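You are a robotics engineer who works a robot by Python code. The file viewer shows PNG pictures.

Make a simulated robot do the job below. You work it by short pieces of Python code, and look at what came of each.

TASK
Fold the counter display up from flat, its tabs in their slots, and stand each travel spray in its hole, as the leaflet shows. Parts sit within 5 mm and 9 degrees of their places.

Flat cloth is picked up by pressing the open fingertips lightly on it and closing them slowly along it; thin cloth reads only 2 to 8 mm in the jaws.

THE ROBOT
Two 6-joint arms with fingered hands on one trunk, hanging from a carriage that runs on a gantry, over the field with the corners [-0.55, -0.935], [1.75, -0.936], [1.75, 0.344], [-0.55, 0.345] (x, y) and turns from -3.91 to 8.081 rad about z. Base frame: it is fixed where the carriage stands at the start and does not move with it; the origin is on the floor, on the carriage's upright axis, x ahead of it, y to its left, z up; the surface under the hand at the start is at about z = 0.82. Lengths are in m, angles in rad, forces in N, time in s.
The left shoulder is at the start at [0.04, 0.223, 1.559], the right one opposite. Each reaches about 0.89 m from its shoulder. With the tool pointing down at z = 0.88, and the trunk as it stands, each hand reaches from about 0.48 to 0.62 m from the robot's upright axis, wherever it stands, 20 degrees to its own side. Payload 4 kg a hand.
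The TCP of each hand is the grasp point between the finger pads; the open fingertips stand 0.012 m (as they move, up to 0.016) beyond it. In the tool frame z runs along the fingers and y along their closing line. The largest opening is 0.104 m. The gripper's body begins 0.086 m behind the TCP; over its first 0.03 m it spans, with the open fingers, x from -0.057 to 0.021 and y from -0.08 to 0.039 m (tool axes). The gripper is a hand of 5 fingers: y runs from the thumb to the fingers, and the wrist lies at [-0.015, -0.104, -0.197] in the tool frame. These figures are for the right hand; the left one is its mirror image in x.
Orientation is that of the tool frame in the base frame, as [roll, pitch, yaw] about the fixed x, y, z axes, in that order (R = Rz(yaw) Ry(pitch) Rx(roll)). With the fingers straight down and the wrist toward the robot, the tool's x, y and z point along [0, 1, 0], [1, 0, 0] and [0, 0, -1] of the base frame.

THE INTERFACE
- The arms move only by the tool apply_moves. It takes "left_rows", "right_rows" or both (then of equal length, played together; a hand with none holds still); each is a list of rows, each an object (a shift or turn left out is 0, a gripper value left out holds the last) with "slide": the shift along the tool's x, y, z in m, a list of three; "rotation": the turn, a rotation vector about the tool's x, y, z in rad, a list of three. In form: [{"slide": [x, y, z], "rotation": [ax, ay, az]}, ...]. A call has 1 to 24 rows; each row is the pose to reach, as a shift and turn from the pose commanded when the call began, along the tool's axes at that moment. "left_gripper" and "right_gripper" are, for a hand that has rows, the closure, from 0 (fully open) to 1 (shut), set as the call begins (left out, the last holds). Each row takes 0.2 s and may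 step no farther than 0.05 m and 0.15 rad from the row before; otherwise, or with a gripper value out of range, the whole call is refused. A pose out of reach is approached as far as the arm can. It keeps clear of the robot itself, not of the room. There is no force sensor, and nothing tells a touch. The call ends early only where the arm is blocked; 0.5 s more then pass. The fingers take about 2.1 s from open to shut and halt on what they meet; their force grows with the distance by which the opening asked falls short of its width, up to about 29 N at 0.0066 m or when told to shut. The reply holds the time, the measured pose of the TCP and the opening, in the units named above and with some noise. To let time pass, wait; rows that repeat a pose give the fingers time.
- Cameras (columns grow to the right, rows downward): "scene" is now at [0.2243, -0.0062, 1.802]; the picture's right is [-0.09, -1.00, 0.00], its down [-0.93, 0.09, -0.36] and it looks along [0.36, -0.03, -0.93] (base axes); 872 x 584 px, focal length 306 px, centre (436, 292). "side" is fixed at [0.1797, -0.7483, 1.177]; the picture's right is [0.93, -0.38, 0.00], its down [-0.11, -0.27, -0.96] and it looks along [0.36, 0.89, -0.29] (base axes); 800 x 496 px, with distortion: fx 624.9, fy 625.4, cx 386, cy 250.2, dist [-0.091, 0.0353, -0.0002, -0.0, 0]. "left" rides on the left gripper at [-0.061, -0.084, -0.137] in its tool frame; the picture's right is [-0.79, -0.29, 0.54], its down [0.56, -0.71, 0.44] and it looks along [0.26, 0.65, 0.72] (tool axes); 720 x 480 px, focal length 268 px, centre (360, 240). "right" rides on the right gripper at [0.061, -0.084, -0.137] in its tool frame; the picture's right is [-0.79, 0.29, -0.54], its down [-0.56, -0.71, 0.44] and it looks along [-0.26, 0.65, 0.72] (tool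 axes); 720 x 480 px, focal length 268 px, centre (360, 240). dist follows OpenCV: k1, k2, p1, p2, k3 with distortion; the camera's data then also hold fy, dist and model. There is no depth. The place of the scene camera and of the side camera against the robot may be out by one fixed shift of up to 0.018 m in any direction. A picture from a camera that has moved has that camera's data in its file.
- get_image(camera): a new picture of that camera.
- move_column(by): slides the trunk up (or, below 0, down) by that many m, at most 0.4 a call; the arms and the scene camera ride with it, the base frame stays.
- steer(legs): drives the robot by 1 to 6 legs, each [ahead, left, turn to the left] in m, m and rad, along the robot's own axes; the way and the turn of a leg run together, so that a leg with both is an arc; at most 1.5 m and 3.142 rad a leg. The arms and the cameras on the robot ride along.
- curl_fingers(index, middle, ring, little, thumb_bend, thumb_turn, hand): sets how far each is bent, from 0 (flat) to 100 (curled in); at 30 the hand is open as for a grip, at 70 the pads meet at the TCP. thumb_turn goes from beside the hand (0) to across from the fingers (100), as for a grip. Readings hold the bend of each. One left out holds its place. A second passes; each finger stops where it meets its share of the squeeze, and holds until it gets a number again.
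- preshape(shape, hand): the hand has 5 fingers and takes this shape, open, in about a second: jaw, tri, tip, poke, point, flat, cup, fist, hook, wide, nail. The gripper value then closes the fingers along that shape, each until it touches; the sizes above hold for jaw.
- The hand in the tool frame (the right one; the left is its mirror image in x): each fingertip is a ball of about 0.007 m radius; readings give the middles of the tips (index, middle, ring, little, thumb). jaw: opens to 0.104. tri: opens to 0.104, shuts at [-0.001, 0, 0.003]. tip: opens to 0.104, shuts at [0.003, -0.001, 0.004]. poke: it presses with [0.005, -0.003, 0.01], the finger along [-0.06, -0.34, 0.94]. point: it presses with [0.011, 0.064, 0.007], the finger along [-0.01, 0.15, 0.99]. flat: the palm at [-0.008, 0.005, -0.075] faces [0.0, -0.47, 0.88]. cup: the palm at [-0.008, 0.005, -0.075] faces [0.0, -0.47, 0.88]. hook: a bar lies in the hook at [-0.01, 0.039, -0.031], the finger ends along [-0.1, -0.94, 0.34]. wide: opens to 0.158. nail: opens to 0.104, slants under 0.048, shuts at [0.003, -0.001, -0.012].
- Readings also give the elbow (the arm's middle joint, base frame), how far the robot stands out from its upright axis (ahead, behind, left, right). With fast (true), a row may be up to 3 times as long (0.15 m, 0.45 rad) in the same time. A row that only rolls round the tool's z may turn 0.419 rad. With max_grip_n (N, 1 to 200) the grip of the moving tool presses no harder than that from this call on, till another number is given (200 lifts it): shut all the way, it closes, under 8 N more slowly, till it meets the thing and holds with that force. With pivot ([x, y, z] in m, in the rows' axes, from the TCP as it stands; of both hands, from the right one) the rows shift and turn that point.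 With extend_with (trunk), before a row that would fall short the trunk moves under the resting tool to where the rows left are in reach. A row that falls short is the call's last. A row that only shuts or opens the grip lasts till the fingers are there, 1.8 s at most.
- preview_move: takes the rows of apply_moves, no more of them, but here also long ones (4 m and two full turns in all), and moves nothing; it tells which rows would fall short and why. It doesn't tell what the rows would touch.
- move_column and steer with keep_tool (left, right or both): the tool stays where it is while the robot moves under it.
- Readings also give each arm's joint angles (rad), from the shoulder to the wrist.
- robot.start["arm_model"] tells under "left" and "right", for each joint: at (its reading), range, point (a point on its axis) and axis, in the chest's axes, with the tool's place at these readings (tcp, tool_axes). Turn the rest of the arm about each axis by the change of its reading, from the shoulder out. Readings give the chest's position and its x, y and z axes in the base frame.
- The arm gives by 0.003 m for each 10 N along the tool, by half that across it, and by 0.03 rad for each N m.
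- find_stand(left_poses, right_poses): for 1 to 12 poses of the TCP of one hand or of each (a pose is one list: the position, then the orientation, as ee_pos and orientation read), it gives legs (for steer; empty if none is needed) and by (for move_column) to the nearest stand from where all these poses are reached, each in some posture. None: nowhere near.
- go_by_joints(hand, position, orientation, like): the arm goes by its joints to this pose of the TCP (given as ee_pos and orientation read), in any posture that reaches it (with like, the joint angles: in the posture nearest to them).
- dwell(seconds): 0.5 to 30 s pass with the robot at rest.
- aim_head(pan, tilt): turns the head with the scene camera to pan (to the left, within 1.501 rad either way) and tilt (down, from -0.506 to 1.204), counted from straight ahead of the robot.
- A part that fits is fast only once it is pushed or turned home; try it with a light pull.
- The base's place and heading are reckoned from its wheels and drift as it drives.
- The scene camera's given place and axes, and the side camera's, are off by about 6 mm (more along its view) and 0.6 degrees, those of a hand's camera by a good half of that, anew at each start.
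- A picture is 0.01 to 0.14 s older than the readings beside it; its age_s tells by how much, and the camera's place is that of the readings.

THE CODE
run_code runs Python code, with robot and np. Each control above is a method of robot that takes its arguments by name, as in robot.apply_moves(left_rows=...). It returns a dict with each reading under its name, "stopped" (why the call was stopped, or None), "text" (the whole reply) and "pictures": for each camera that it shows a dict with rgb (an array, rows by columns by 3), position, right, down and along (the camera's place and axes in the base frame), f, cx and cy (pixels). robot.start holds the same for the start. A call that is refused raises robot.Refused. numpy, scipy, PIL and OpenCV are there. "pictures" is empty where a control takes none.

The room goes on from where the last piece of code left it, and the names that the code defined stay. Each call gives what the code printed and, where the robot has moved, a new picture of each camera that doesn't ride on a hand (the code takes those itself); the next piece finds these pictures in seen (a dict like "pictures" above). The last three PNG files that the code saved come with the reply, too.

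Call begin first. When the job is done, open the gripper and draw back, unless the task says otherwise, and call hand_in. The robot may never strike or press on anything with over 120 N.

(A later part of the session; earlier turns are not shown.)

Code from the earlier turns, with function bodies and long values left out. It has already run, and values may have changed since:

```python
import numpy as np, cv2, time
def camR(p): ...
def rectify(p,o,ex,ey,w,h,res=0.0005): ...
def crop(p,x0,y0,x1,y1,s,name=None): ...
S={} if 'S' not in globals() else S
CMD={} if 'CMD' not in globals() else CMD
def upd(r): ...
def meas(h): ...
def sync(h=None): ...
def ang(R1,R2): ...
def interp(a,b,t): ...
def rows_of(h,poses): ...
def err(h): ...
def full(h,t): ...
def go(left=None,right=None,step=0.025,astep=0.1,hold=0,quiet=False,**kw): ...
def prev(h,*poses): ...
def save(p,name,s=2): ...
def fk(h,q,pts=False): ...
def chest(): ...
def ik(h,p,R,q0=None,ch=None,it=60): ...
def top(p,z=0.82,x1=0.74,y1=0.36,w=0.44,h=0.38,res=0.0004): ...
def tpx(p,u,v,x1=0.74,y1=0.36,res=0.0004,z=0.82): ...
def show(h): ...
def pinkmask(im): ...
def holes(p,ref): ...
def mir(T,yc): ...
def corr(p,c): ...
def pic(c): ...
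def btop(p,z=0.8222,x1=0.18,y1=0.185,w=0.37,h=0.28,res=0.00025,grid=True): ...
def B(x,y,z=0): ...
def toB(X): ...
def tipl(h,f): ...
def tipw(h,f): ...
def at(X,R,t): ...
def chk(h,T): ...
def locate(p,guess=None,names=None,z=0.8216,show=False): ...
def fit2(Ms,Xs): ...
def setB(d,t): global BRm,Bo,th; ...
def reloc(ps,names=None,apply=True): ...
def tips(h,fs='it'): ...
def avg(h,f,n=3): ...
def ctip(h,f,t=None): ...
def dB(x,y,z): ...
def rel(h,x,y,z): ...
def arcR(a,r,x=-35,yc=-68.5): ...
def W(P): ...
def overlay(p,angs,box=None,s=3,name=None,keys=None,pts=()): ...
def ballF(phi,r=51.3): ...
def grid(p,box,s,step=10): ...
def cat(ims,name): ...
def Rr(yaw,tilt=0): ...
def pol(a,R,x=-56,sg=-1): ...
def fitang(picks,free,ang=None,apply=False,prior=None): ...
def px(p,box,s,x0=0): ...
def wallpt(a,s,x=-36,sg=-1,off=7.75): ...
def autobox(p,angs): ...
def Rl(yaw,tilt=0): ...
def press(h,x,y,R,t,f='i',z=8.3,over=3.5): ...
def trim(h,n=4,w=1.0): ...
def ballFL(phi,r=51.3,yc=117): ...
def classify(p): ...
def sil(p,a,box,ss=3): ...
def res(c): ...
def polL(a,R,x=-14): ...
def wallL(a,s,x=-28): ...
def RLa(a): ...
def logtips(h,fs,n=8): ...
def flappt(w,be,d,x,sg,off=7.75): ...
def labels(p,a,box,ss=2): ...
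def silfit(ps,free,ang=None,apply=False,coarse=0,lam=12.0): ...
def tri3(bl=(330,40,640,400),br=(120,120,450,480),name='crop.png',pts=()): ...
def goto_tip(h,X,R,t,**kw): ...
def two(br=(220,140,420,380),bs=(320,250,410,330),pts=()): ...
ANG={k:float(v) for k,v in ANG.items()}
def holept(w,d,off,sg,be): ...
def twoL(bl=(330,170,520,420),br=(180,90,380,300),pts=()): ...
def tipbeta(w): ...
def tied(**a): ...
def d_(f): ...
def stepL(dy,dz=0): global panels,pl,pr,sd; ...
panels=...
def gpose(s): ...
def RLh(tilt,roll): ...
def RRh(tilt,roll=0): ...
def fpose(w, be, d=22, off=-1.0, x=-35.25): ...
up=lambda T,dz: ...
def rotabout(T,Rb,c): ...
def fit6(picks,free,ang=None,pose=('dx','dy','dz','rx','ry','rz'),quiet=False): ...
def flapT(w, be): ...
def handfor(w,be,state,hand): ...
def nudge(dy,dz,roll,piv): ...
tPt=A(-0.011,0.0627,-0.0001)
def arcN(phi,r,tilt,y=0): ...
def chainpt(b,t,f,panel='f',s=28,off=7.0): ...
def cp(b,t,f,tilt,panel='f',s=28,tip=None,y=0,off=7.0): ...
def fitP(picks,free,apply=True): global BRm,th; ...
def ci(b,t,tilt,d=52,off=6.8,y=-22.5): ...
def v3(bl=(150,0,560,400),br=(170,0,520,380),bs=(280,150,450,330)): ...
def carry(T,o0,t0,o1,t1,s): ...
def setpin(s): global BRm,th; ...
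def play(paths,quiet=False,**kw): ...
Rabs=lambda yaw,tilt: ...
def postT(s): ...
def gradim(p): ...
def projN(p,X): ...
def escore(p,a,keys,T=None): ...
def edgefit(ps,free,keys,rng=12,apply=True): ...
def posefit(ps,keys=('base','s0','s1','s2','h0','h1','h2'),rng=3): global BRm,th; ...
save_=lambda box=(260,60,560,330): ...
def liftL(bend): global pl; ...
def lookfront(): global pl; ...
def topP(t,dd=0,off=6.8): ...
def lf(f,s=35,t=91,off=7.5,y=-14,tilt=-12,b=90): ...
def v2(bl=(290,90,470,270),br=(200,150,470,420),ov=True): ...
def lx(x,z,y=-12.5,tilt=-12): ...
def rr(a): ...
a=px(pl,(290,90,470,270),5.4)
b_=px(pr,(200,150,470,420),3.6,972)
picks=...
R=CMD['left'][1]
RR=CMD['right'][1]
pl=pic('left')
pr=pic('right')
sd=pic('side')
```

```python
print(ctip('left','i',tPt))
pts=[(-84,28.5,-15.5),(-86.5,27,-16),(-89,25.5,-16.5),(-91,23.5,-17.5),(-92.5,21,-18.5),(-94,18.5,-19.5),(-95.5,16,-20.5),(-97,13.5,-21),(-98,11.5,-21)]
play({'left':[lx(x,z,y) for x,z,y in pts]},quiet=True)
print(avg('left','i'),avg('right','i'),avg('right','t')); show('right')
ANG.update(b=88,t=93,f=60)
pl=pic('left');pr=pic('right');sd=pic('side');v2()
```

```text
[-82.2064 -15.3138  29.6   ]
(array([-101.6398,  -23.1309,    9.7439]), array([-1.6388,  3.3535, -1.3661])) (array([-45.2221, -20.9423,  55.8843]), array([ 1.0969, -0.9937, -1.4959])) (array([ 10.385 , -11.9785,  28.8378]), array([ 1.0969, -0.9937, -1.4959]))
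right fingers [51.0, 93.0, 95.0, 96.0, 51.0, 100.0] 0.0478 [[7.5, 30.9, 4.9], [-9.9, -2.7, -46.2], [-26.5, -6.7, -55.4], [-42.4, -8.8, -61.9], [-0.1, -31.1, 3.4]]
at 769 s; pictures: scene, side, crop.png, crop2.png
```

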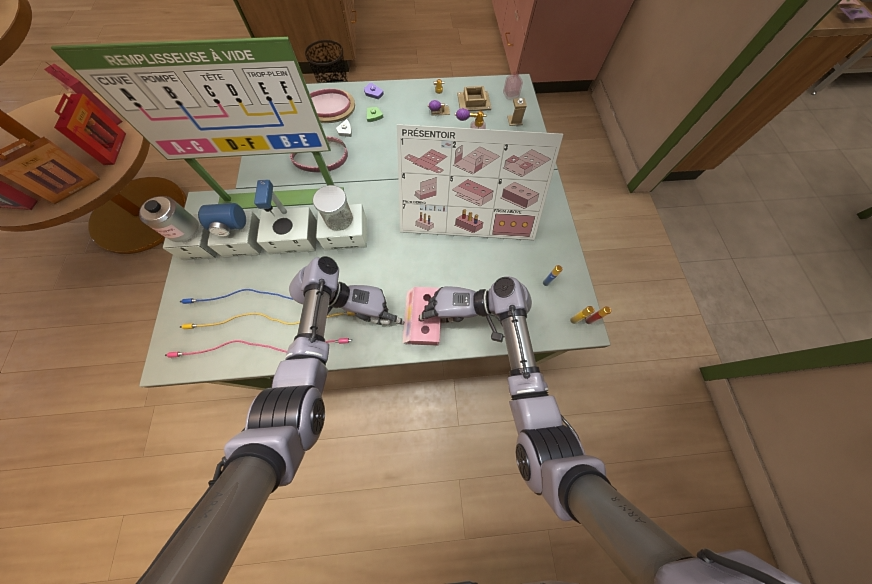

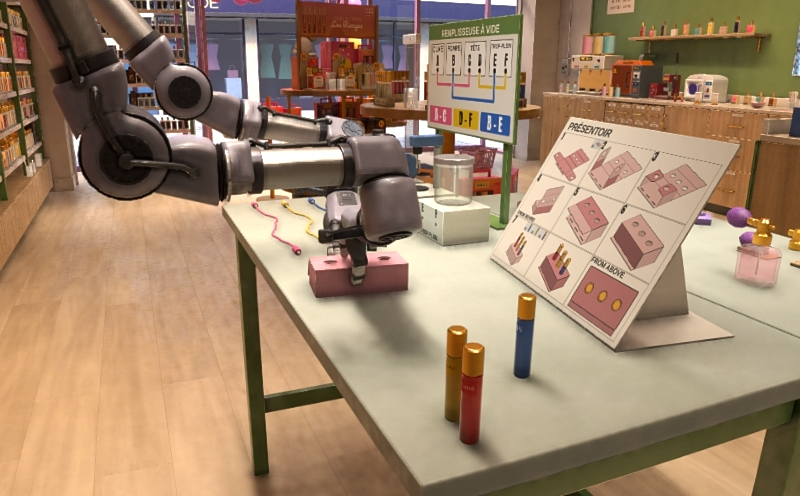

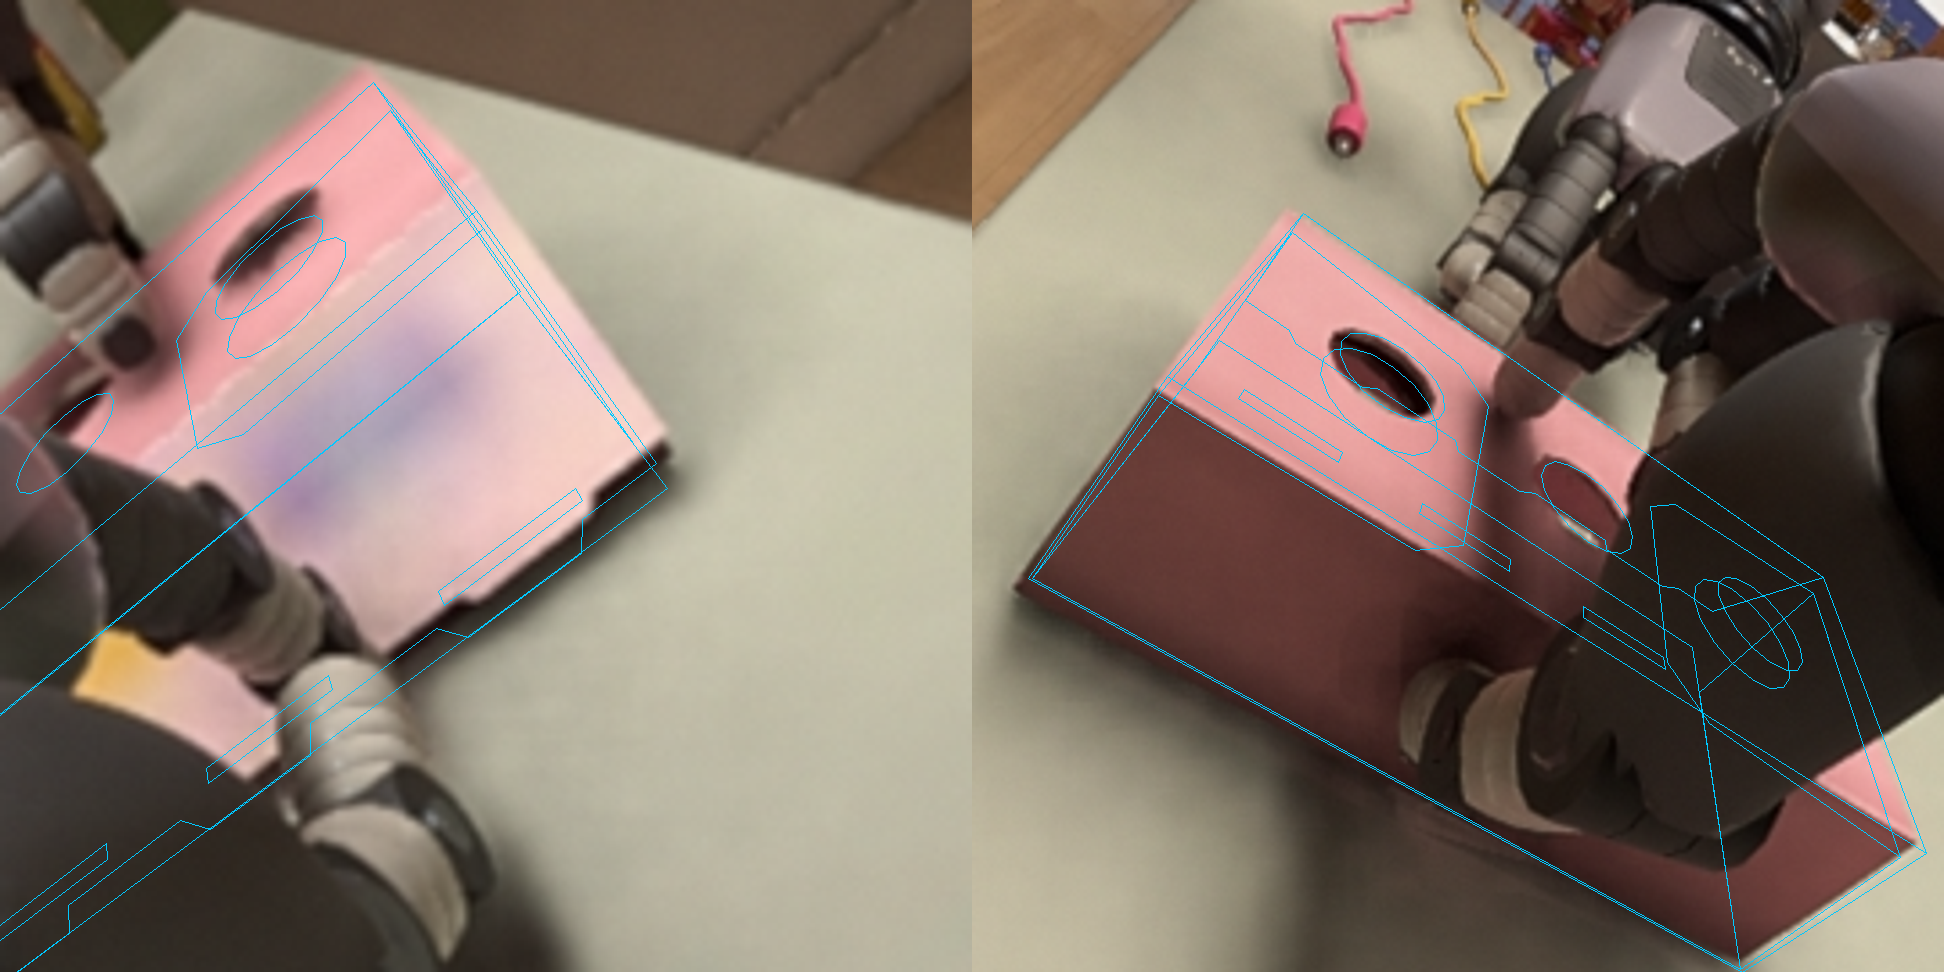

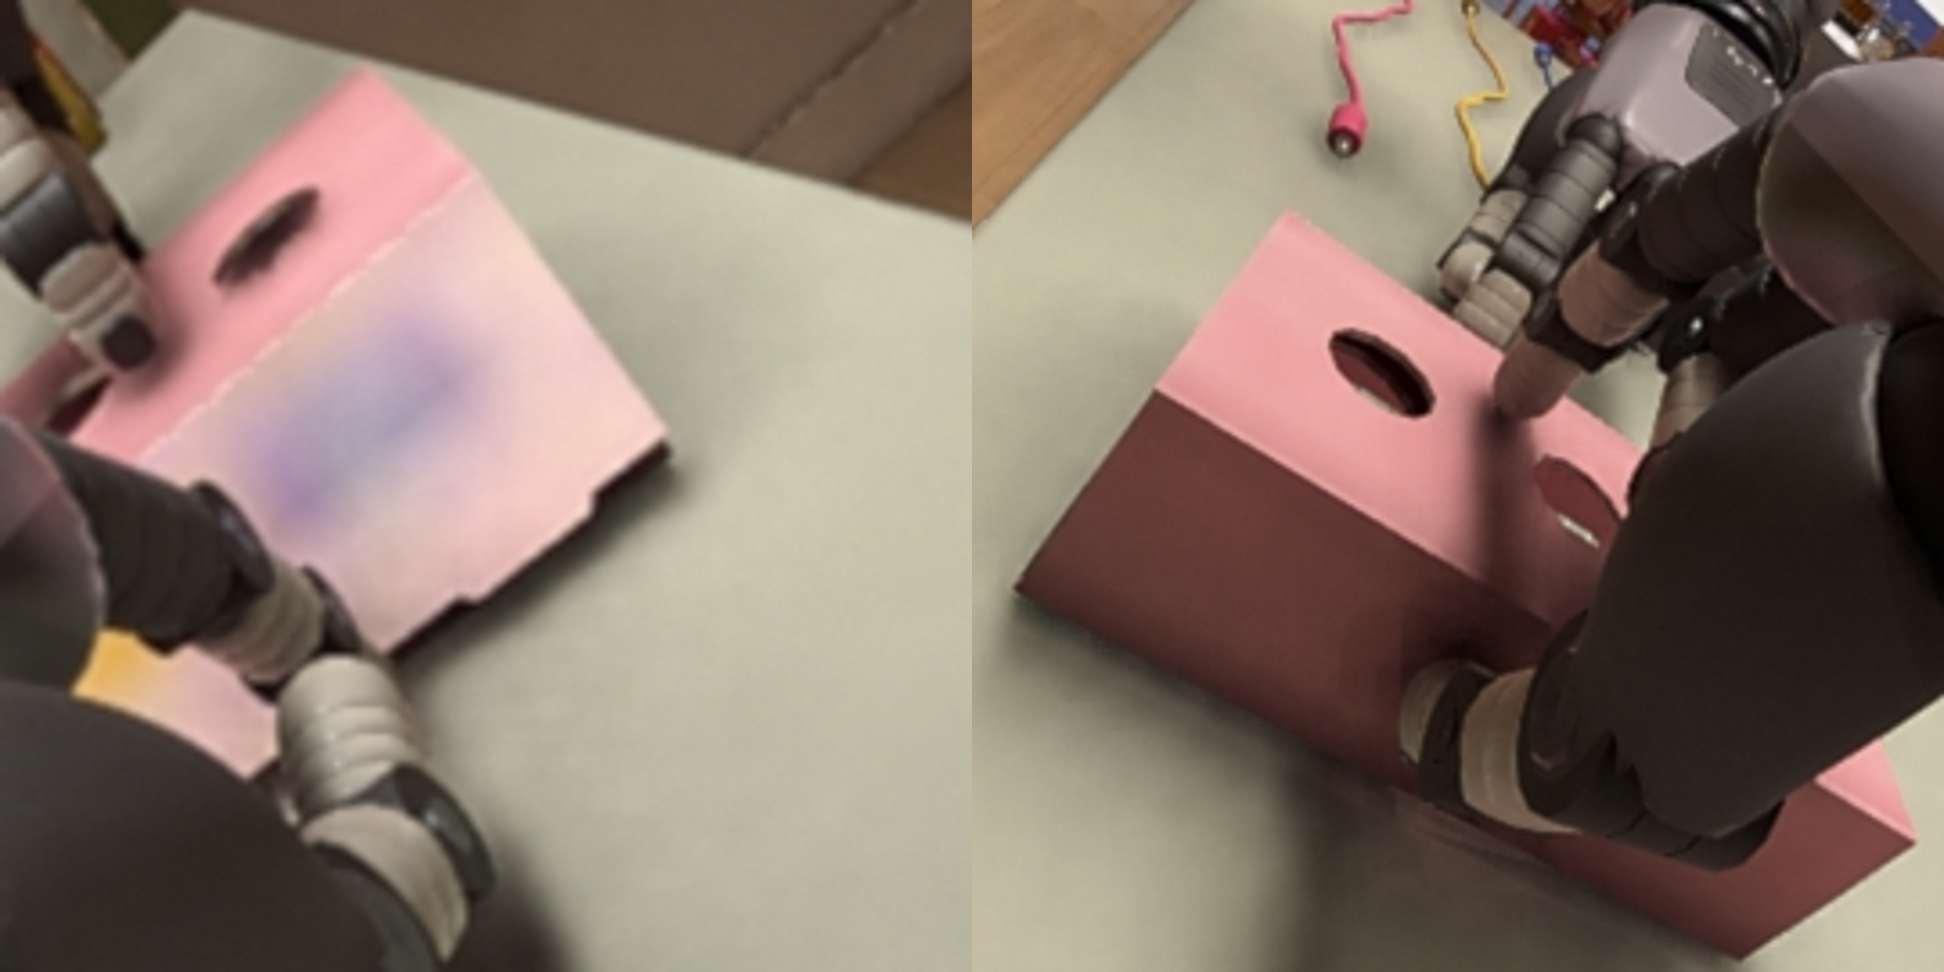

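```python
a=px(pl,(290,90,470,270),5.4); b_=px(pr,(200,150,470,420),3.6,972)
picks=[a('back',2,367,63),a('top',2,477,172),a('front',14,669,433),a('base',2,674,458),a('front',12,592,514),a('front',11,480,598),a('h2',None,267,237),
 b_('back',3,1015,589),b_('back',2,1155,388),b_('top',2,1286,210),b_('back',1,1916,842),b_('back',0,1742,960),b_('h2',None,1381,373)]
m=fit6(picks,['b','t','f'])
m=fit6(picks,['b','t','f'],pose=('dx','dy','rz'))
```

```text
{'b': 86.8, 't': 93.6, 'f': 60.6, 'dx': 1.2, 'dy': -0.7, 'dz': 1.1, 'rx': -0.1, 'ry': -0.4, 'rz': 2.3} res [-0.   1.1  1.   0.5 -0.7 -2.   0.8 -0.5  0.1 -0.   0.4  0.5  0.5  1.6 -0.4  0.2 -0.2 -0.8  0.2 -1.2  3.   0.6 -0.  -0.3  1.2  0.6]
{'b': 87.5, 't': 92.2, 'f': 63.9, 'dx': 0.7, 'dy': -0.6, 'rz': 2.3} res [ 0.8  2.4  1.   0.6 -0.8 -1.7  1.4  0.5  0.   0.2  0.4  0.6  0.9  2.4 -0.6  0.9 -0.6  0.1  0.8 -1.8  1.5  0.2 -1.  -0.3  1.1  0.5]
at 769 s; pictures: none, as the robot has not moved
```

```python
fitP(picks,['b','t','f'])
TR0=CMD['right']; cth=TR0[0]+TR0[1]@tipl('right','t'); print(toB(cth),ctip('left','i',tPt))
R=CMD['left'][1]
Lp=[(0,-0.5),(0.5,-1),(1.5,-1),(3,-0.7),(4.5,-0.4),(6,0),(7,0)]
play({'left':[(rel('left',x,0.15*x,z),R) for x,z in Lp],'right':[rr(a) for a in [0.5,1,1.5,2,2.5,3,3]]},quiet=True)
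print(avg('left','i'),avg('right','i'),avg('right','t')); show('right')
ANG.update(b=88,t=89,f=74)
pl=pic('left');pr=pic('right');sd=pic('side');v2()
```

```text
{'b': 87.5, 't': 92.2, 'f': 63.9, 'dx': 0.7, 'dy': -0.6, 'rz': 2.3} res [ 0.8  2.4  1.   0.6 -0.8 -1.7  1.4  0.5  0.   0.2  0.4  0.6  0.9  2.4 -0.6  0.9 -0.6  0.1  0.8 -1.8  1.5  0.2 -1.  -0.3  1.1  0.5]
[  8.3143 -13.1389  30.2197] [-99.4189 -16.5159  11.5   ]
(array([-97.1835, -17.0329,   8.8252]), array([-0.7856,  3.7302, -1.9661])) (array([-45.2175, -19.614 ,  59.243 ]), array([ 0.0177, -0.8564, -0.9335])) (array([  5.8479, -13.8287,  32.5142]), array([ 0.0177, -0.8564, -0.9335]))
right fingers [51.0, 93.0, 95.0, 96.0, 54.0, 100.0] 0.0437 [[7.5, 30.9, 4.9], [-9.9, -2.7, -46.2], [-26.5, -6.7, -55.4], [-42.4, -8.8, -61.9], [0.9, -26.6, 2.5]]
at 772 s; pictures: scene, side, crop.png, crop2.png
```

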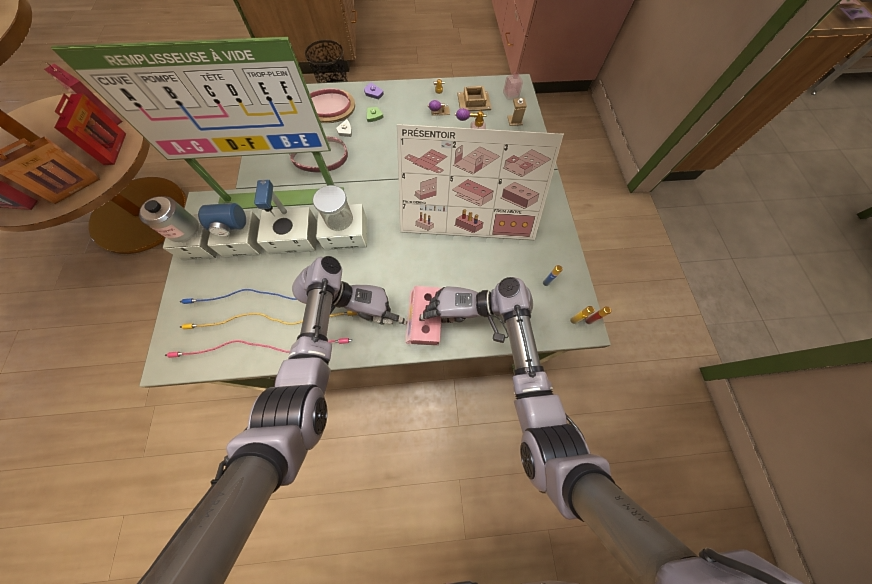

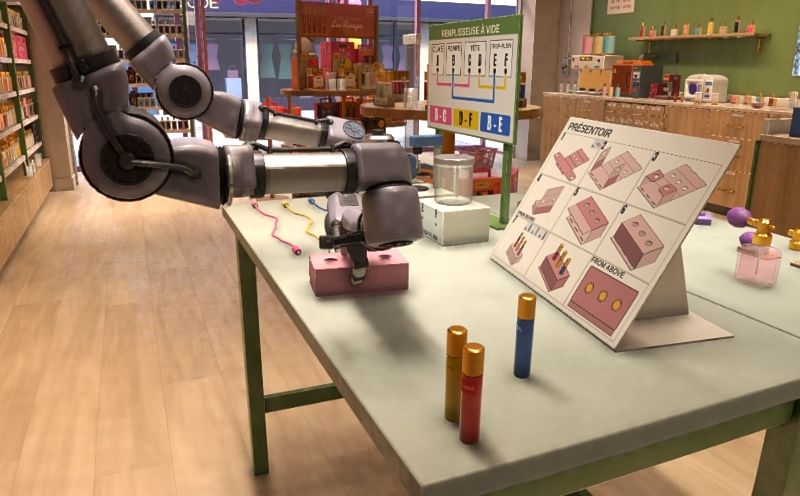

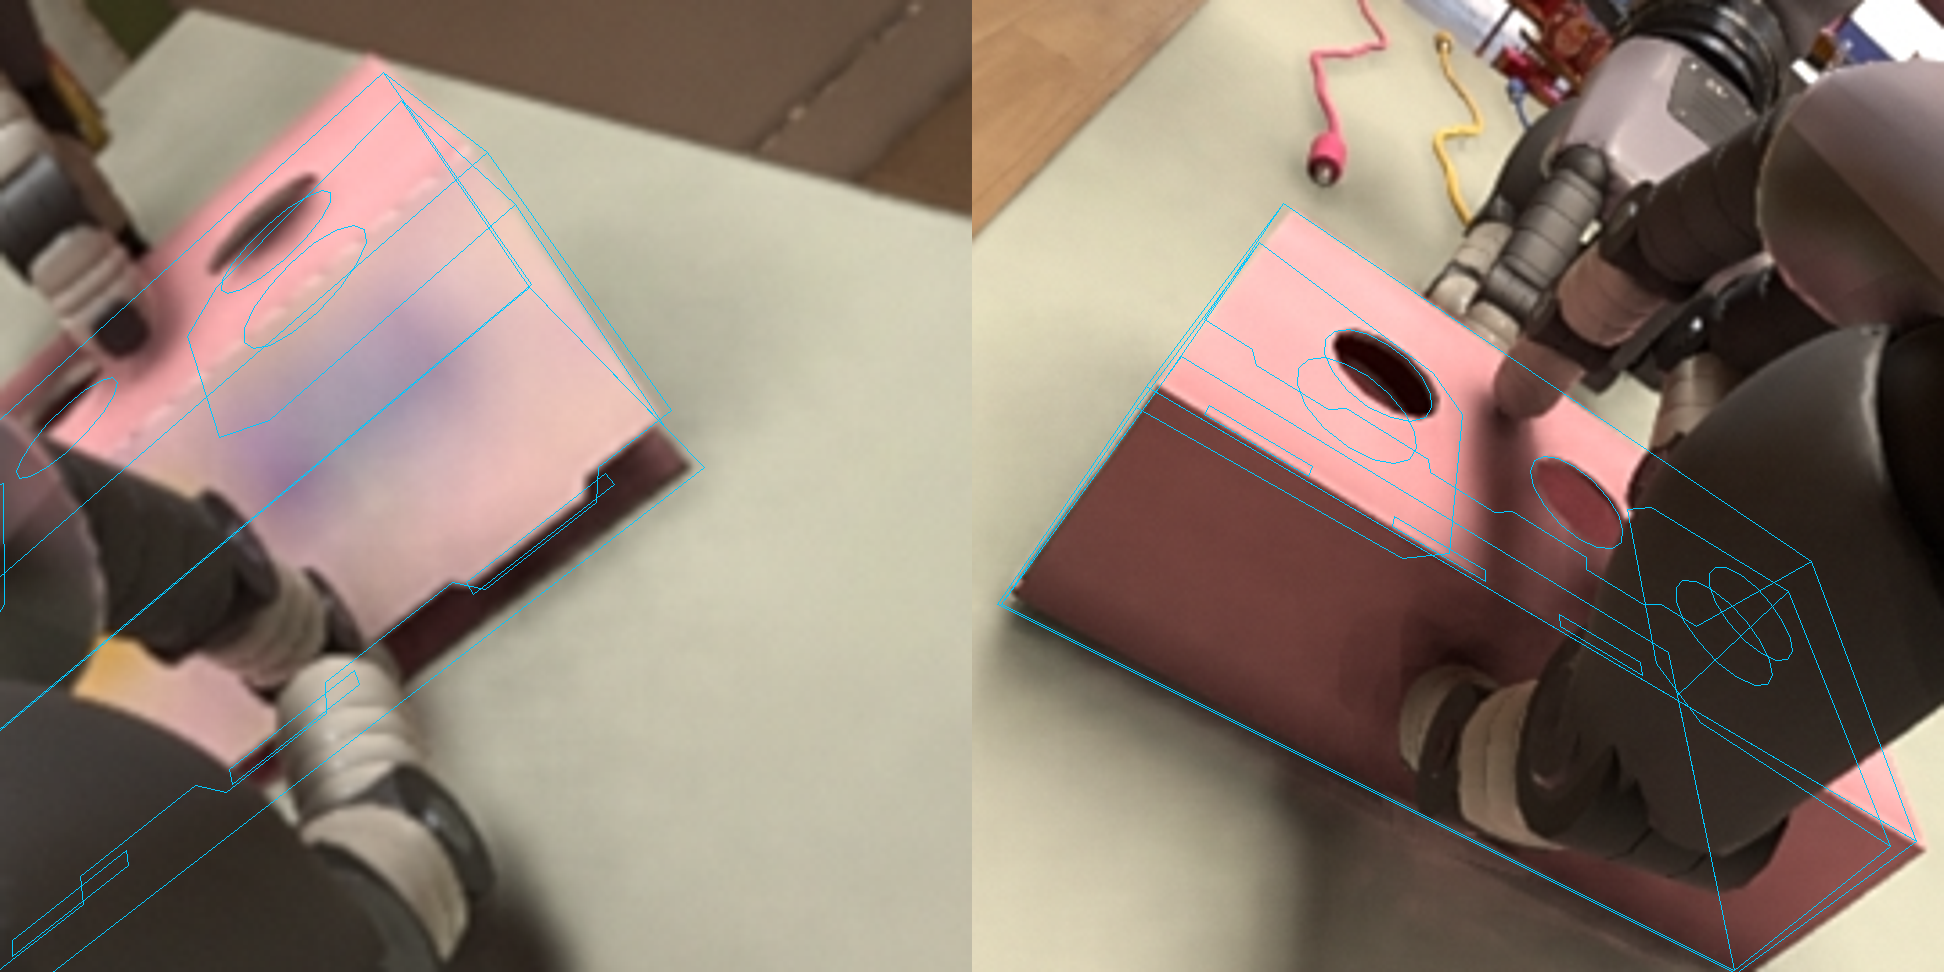

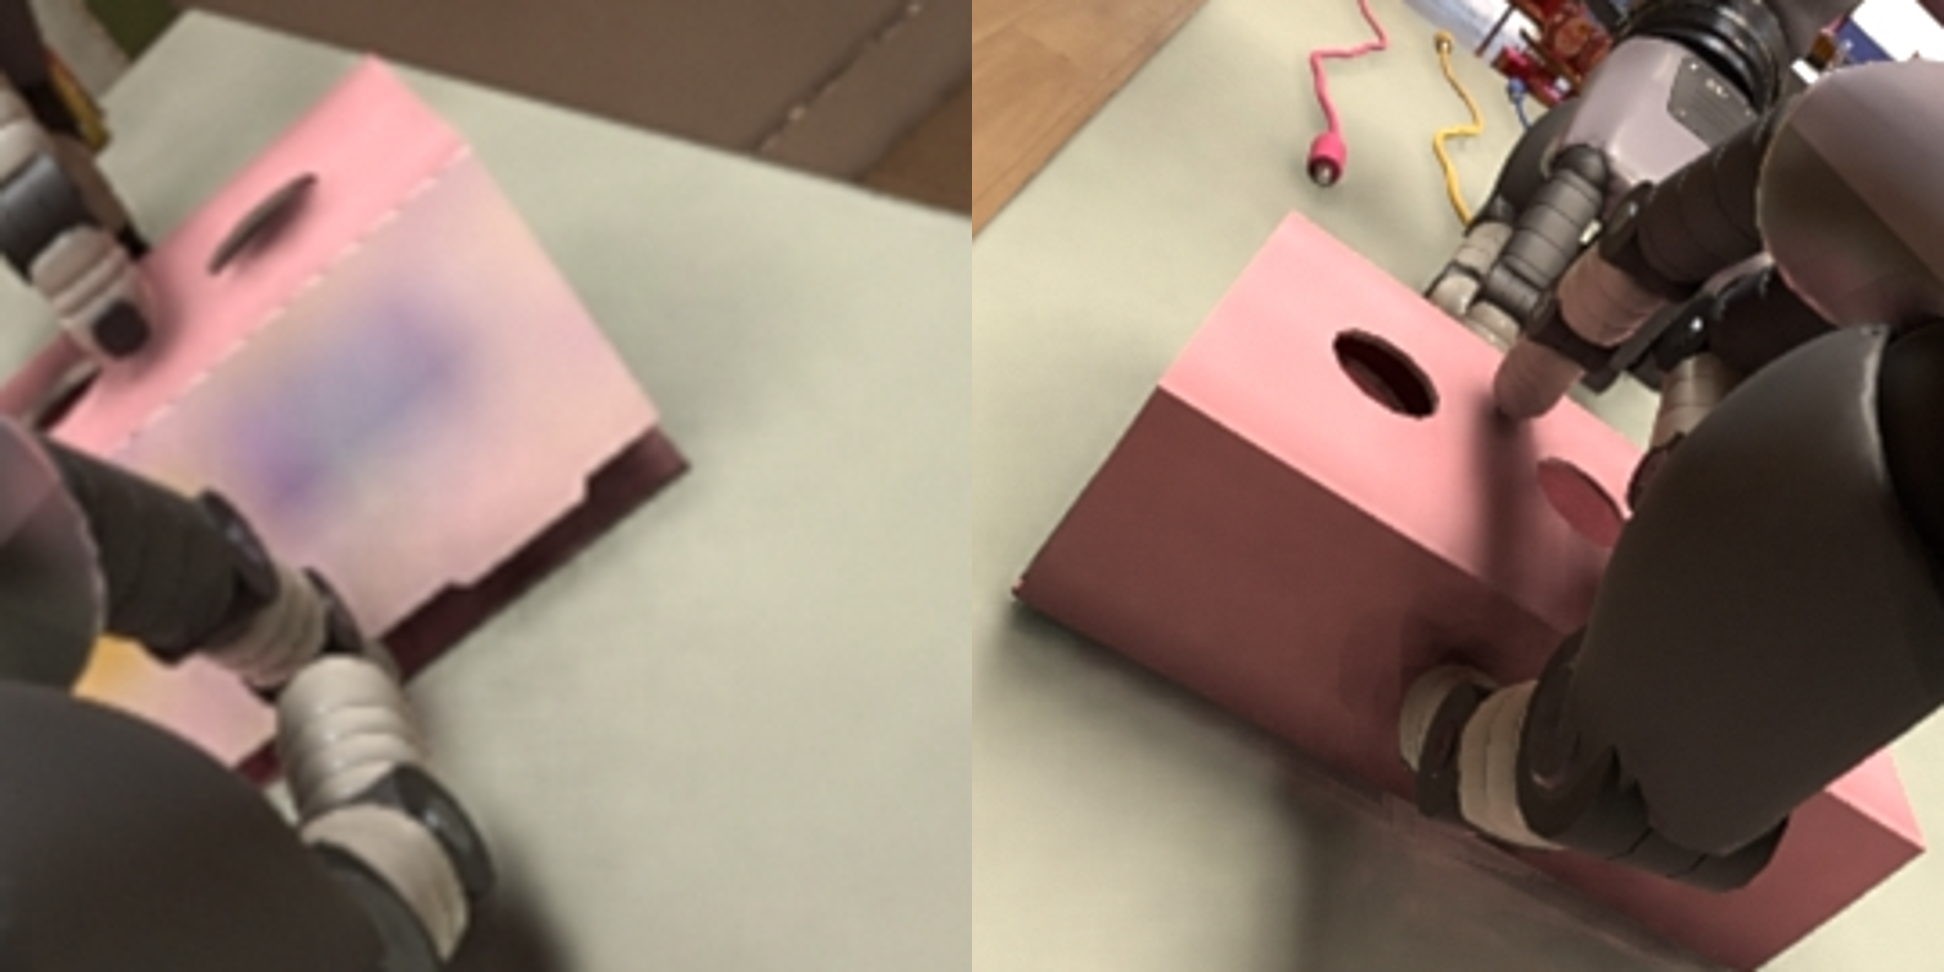

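```python
R=CMD['left'][1]
Lp=[(1,0.7),(2.5,1.3),(4,1.6),(6,1.8),(8,1.8),(10,1.8)]
play({'left':[(rel('left',x,0,z),R) for x,z in Lp]},quiet=True)
print(avg('left','i'),avg('right','i'),avg('right','t')); show('right')
ANG.update(b=88,t=89,f=86)
pl=pic('left');pr=pic('right');sd=pic('side');v2()
```

```text
(array([-86.4715, -15.8542,  12.0334]), array([-0.4076,  3.2482, -0.7661])) (array([-45.3166, -19.6268,  59.243 ]), array([ 0.0177, -0.7564, -0.9335])) (array([  9.9579, -13.0103,  28.5833]), array([ 0.0177, -0.7564, -0.9335]))
right fingers [51.0, 93.0, 95.0, 96.0, 57.0, 100.0] 0.0484 [[7.5, 30.9, 4.9], [-9.9, -2.7, -46.2], [-26.5, -6.7, -55.4], [-42.4, -8.8, -61.9], [0.0, -32.2, 3.8]]
at 774 s; pictures: scene, side, crop.png, crop2.png
```

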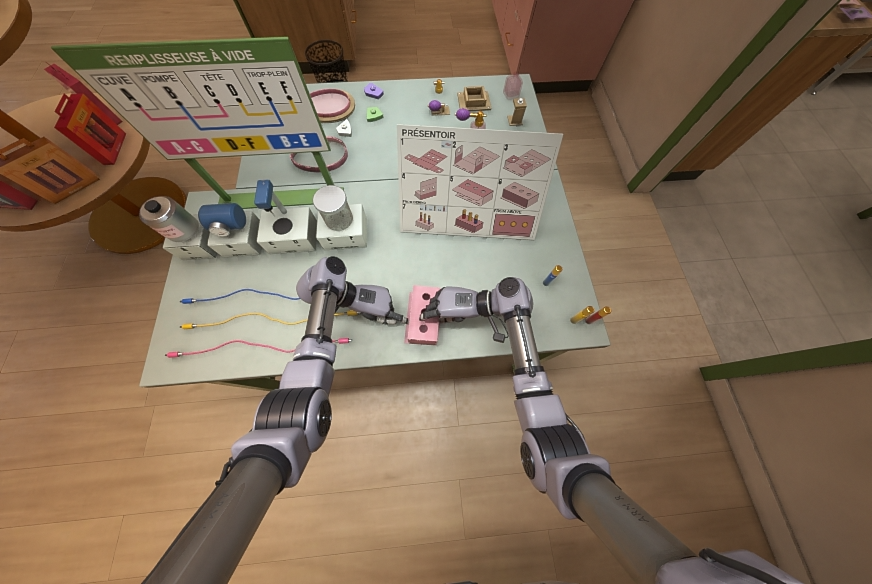

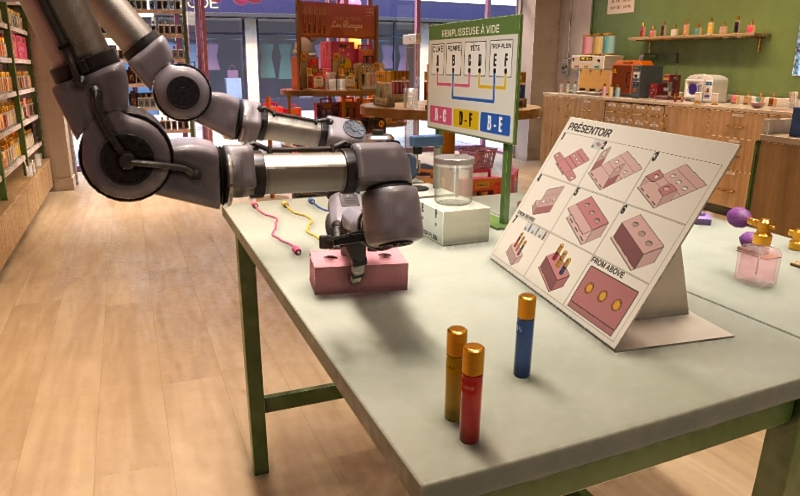

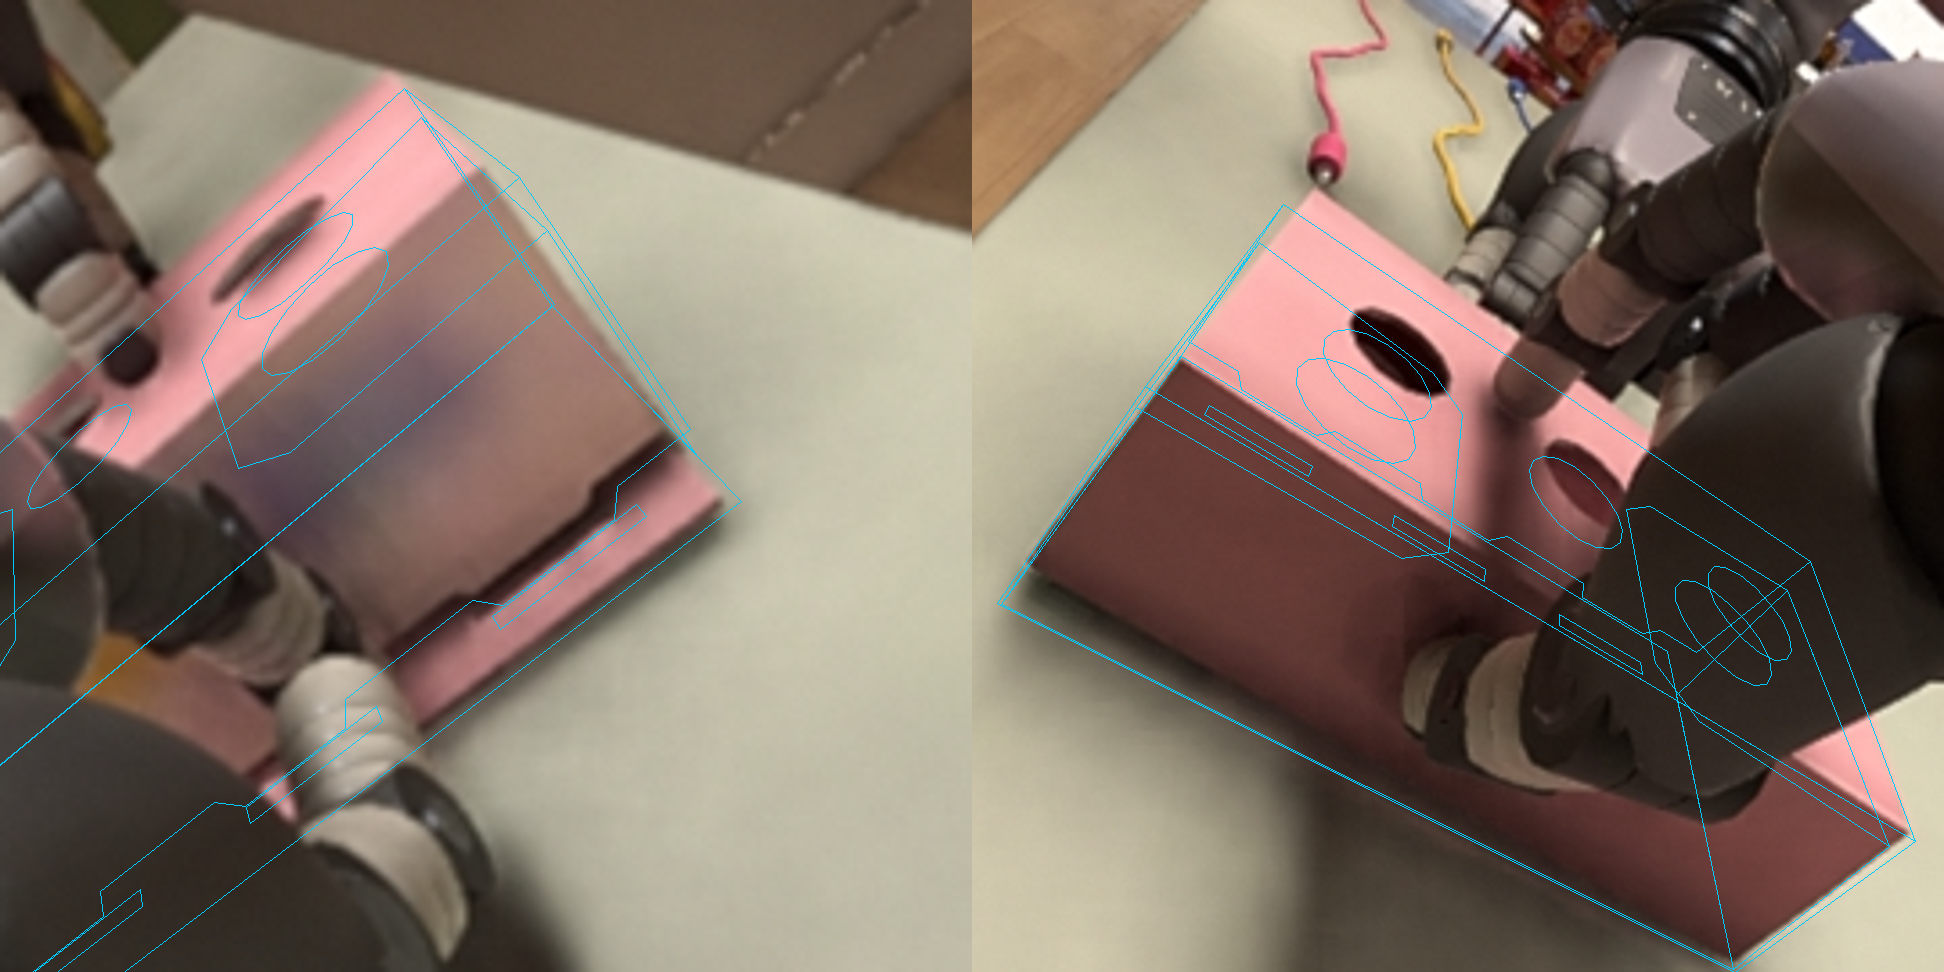

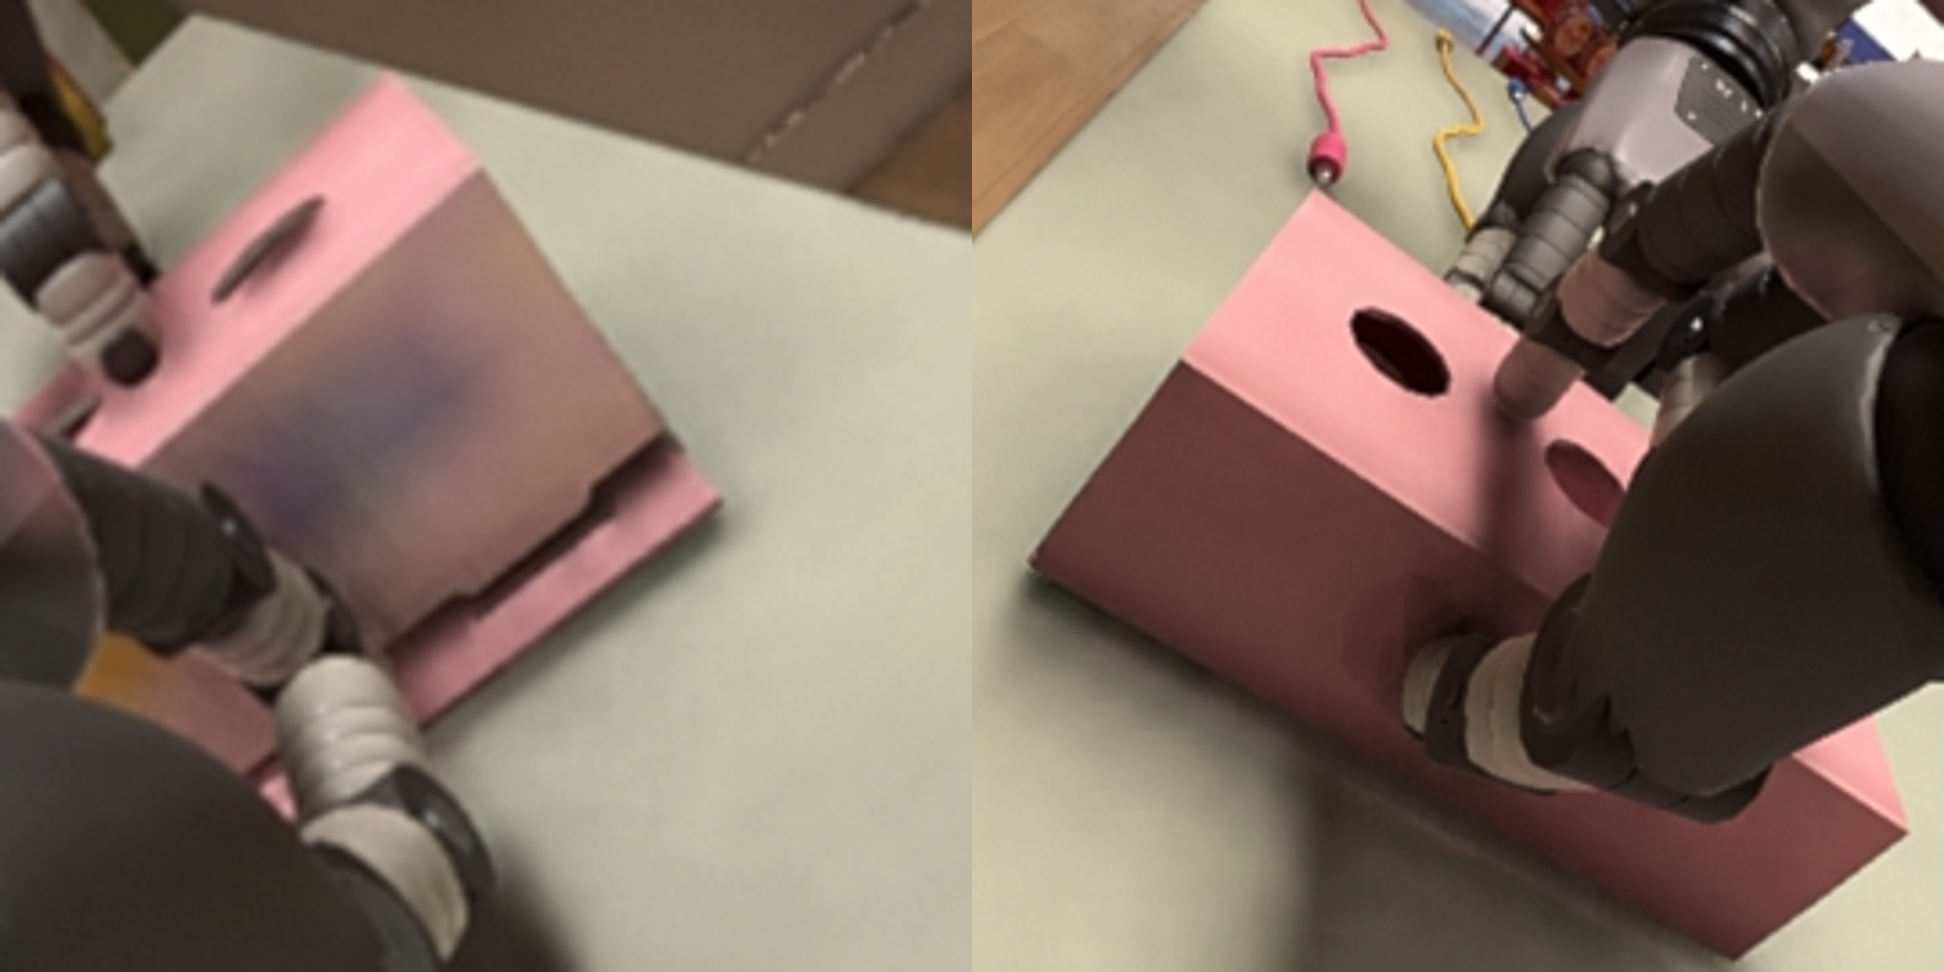

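```python
a=px(pl,(290,90,470,270),5.4); b_=px(pr,(200,150,470,420),3.6,972)
picks=[a('back',2,388,72),a('top',2,483,168),a('front',14,668,430),a('base',2,722,502),a('front',12,588,505),a('front',11,477,592),a('h2',None,268,250),a('s2',2,611,513),a('s2',3,475,619),
 b_('back',3,1030,564),b_('back',2,1182,358),b_('top',2,1315,188),b_('back',1,1909,830),b_('back',0,1734,961),b_('h2',None,1400,351)]
m=fit6(picks,['b','t','f'])
P=panels(**m[0]); print('tab tip in base frame',np.round(P['front'][12],1),'crease',np.round(P['top'][2],1))
ims=[]
for i in range(8):
    upd(robot.dwell(seconds=0.5)); print(S['right_bend'],np.round(tipl('right','t')*1000,1))
    if i%4==3: q=pic('left'); ims.append(crop(q,360,150,440,230,12))
cat(ims,'crop.png')
```

```text
{'b': 89.6, 't': 88.2, 'f': 91.8, 'dx': -3.8, 'dy': 0.2, 'dz': 2.3, 'rx': -1.4, 'ry': 1.9, 'rz': -1.2} res [ 0.4  1.2  0.6 -0.1 -0.7 -2.6 -0.3 -1.8  0.1  0.5  0.1  0.8  0.6  2.3  2.9 -0.6  0.4  1.7 -0.5  0.1  0.  -1.1  0.1 -0.7  2.5  0.8  0.4 -0.3  1.3  0.8]
tab tip in base frame [-74.8 -60.    4.8] crease [-74.5 -75.5  50.6]
[51.0, 93.0, 95.0, 96.0, 50.0, 100.0] [  1.3 -32.3   1.2]
[51.0, 93.0, 95.0, 96.0, 59.0, 100.0] [  0.2 -30.4   4.9]
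[51.0, 93.0, 95.0, 96.0, 50.0, 100.0] [  0.8 -31.6   2.5]
[51.0, 93.0, 95.0, 96.0, 59.0, 100.0] [  0.9 -26.6   4.1]
[51.0, 93.0, 95.0, 96.0, 50.0, 100.0] [  0.3 -32.2   2.1]
[51.0, 93.0, 95.0, 96.0, 56.0, 100.0] [  0.8 -27.    4.2]
[51.0, 93.0, 95.0, 96.0, 50.0, 100.0] [ -0.1 -32.9   1.8]
[51.0, 93.0, 95.0, 96.0, 53.0, 100.0] [  1.8 -29.3   3.2]
at 780 s; pictures: scene, side, crop.png
```

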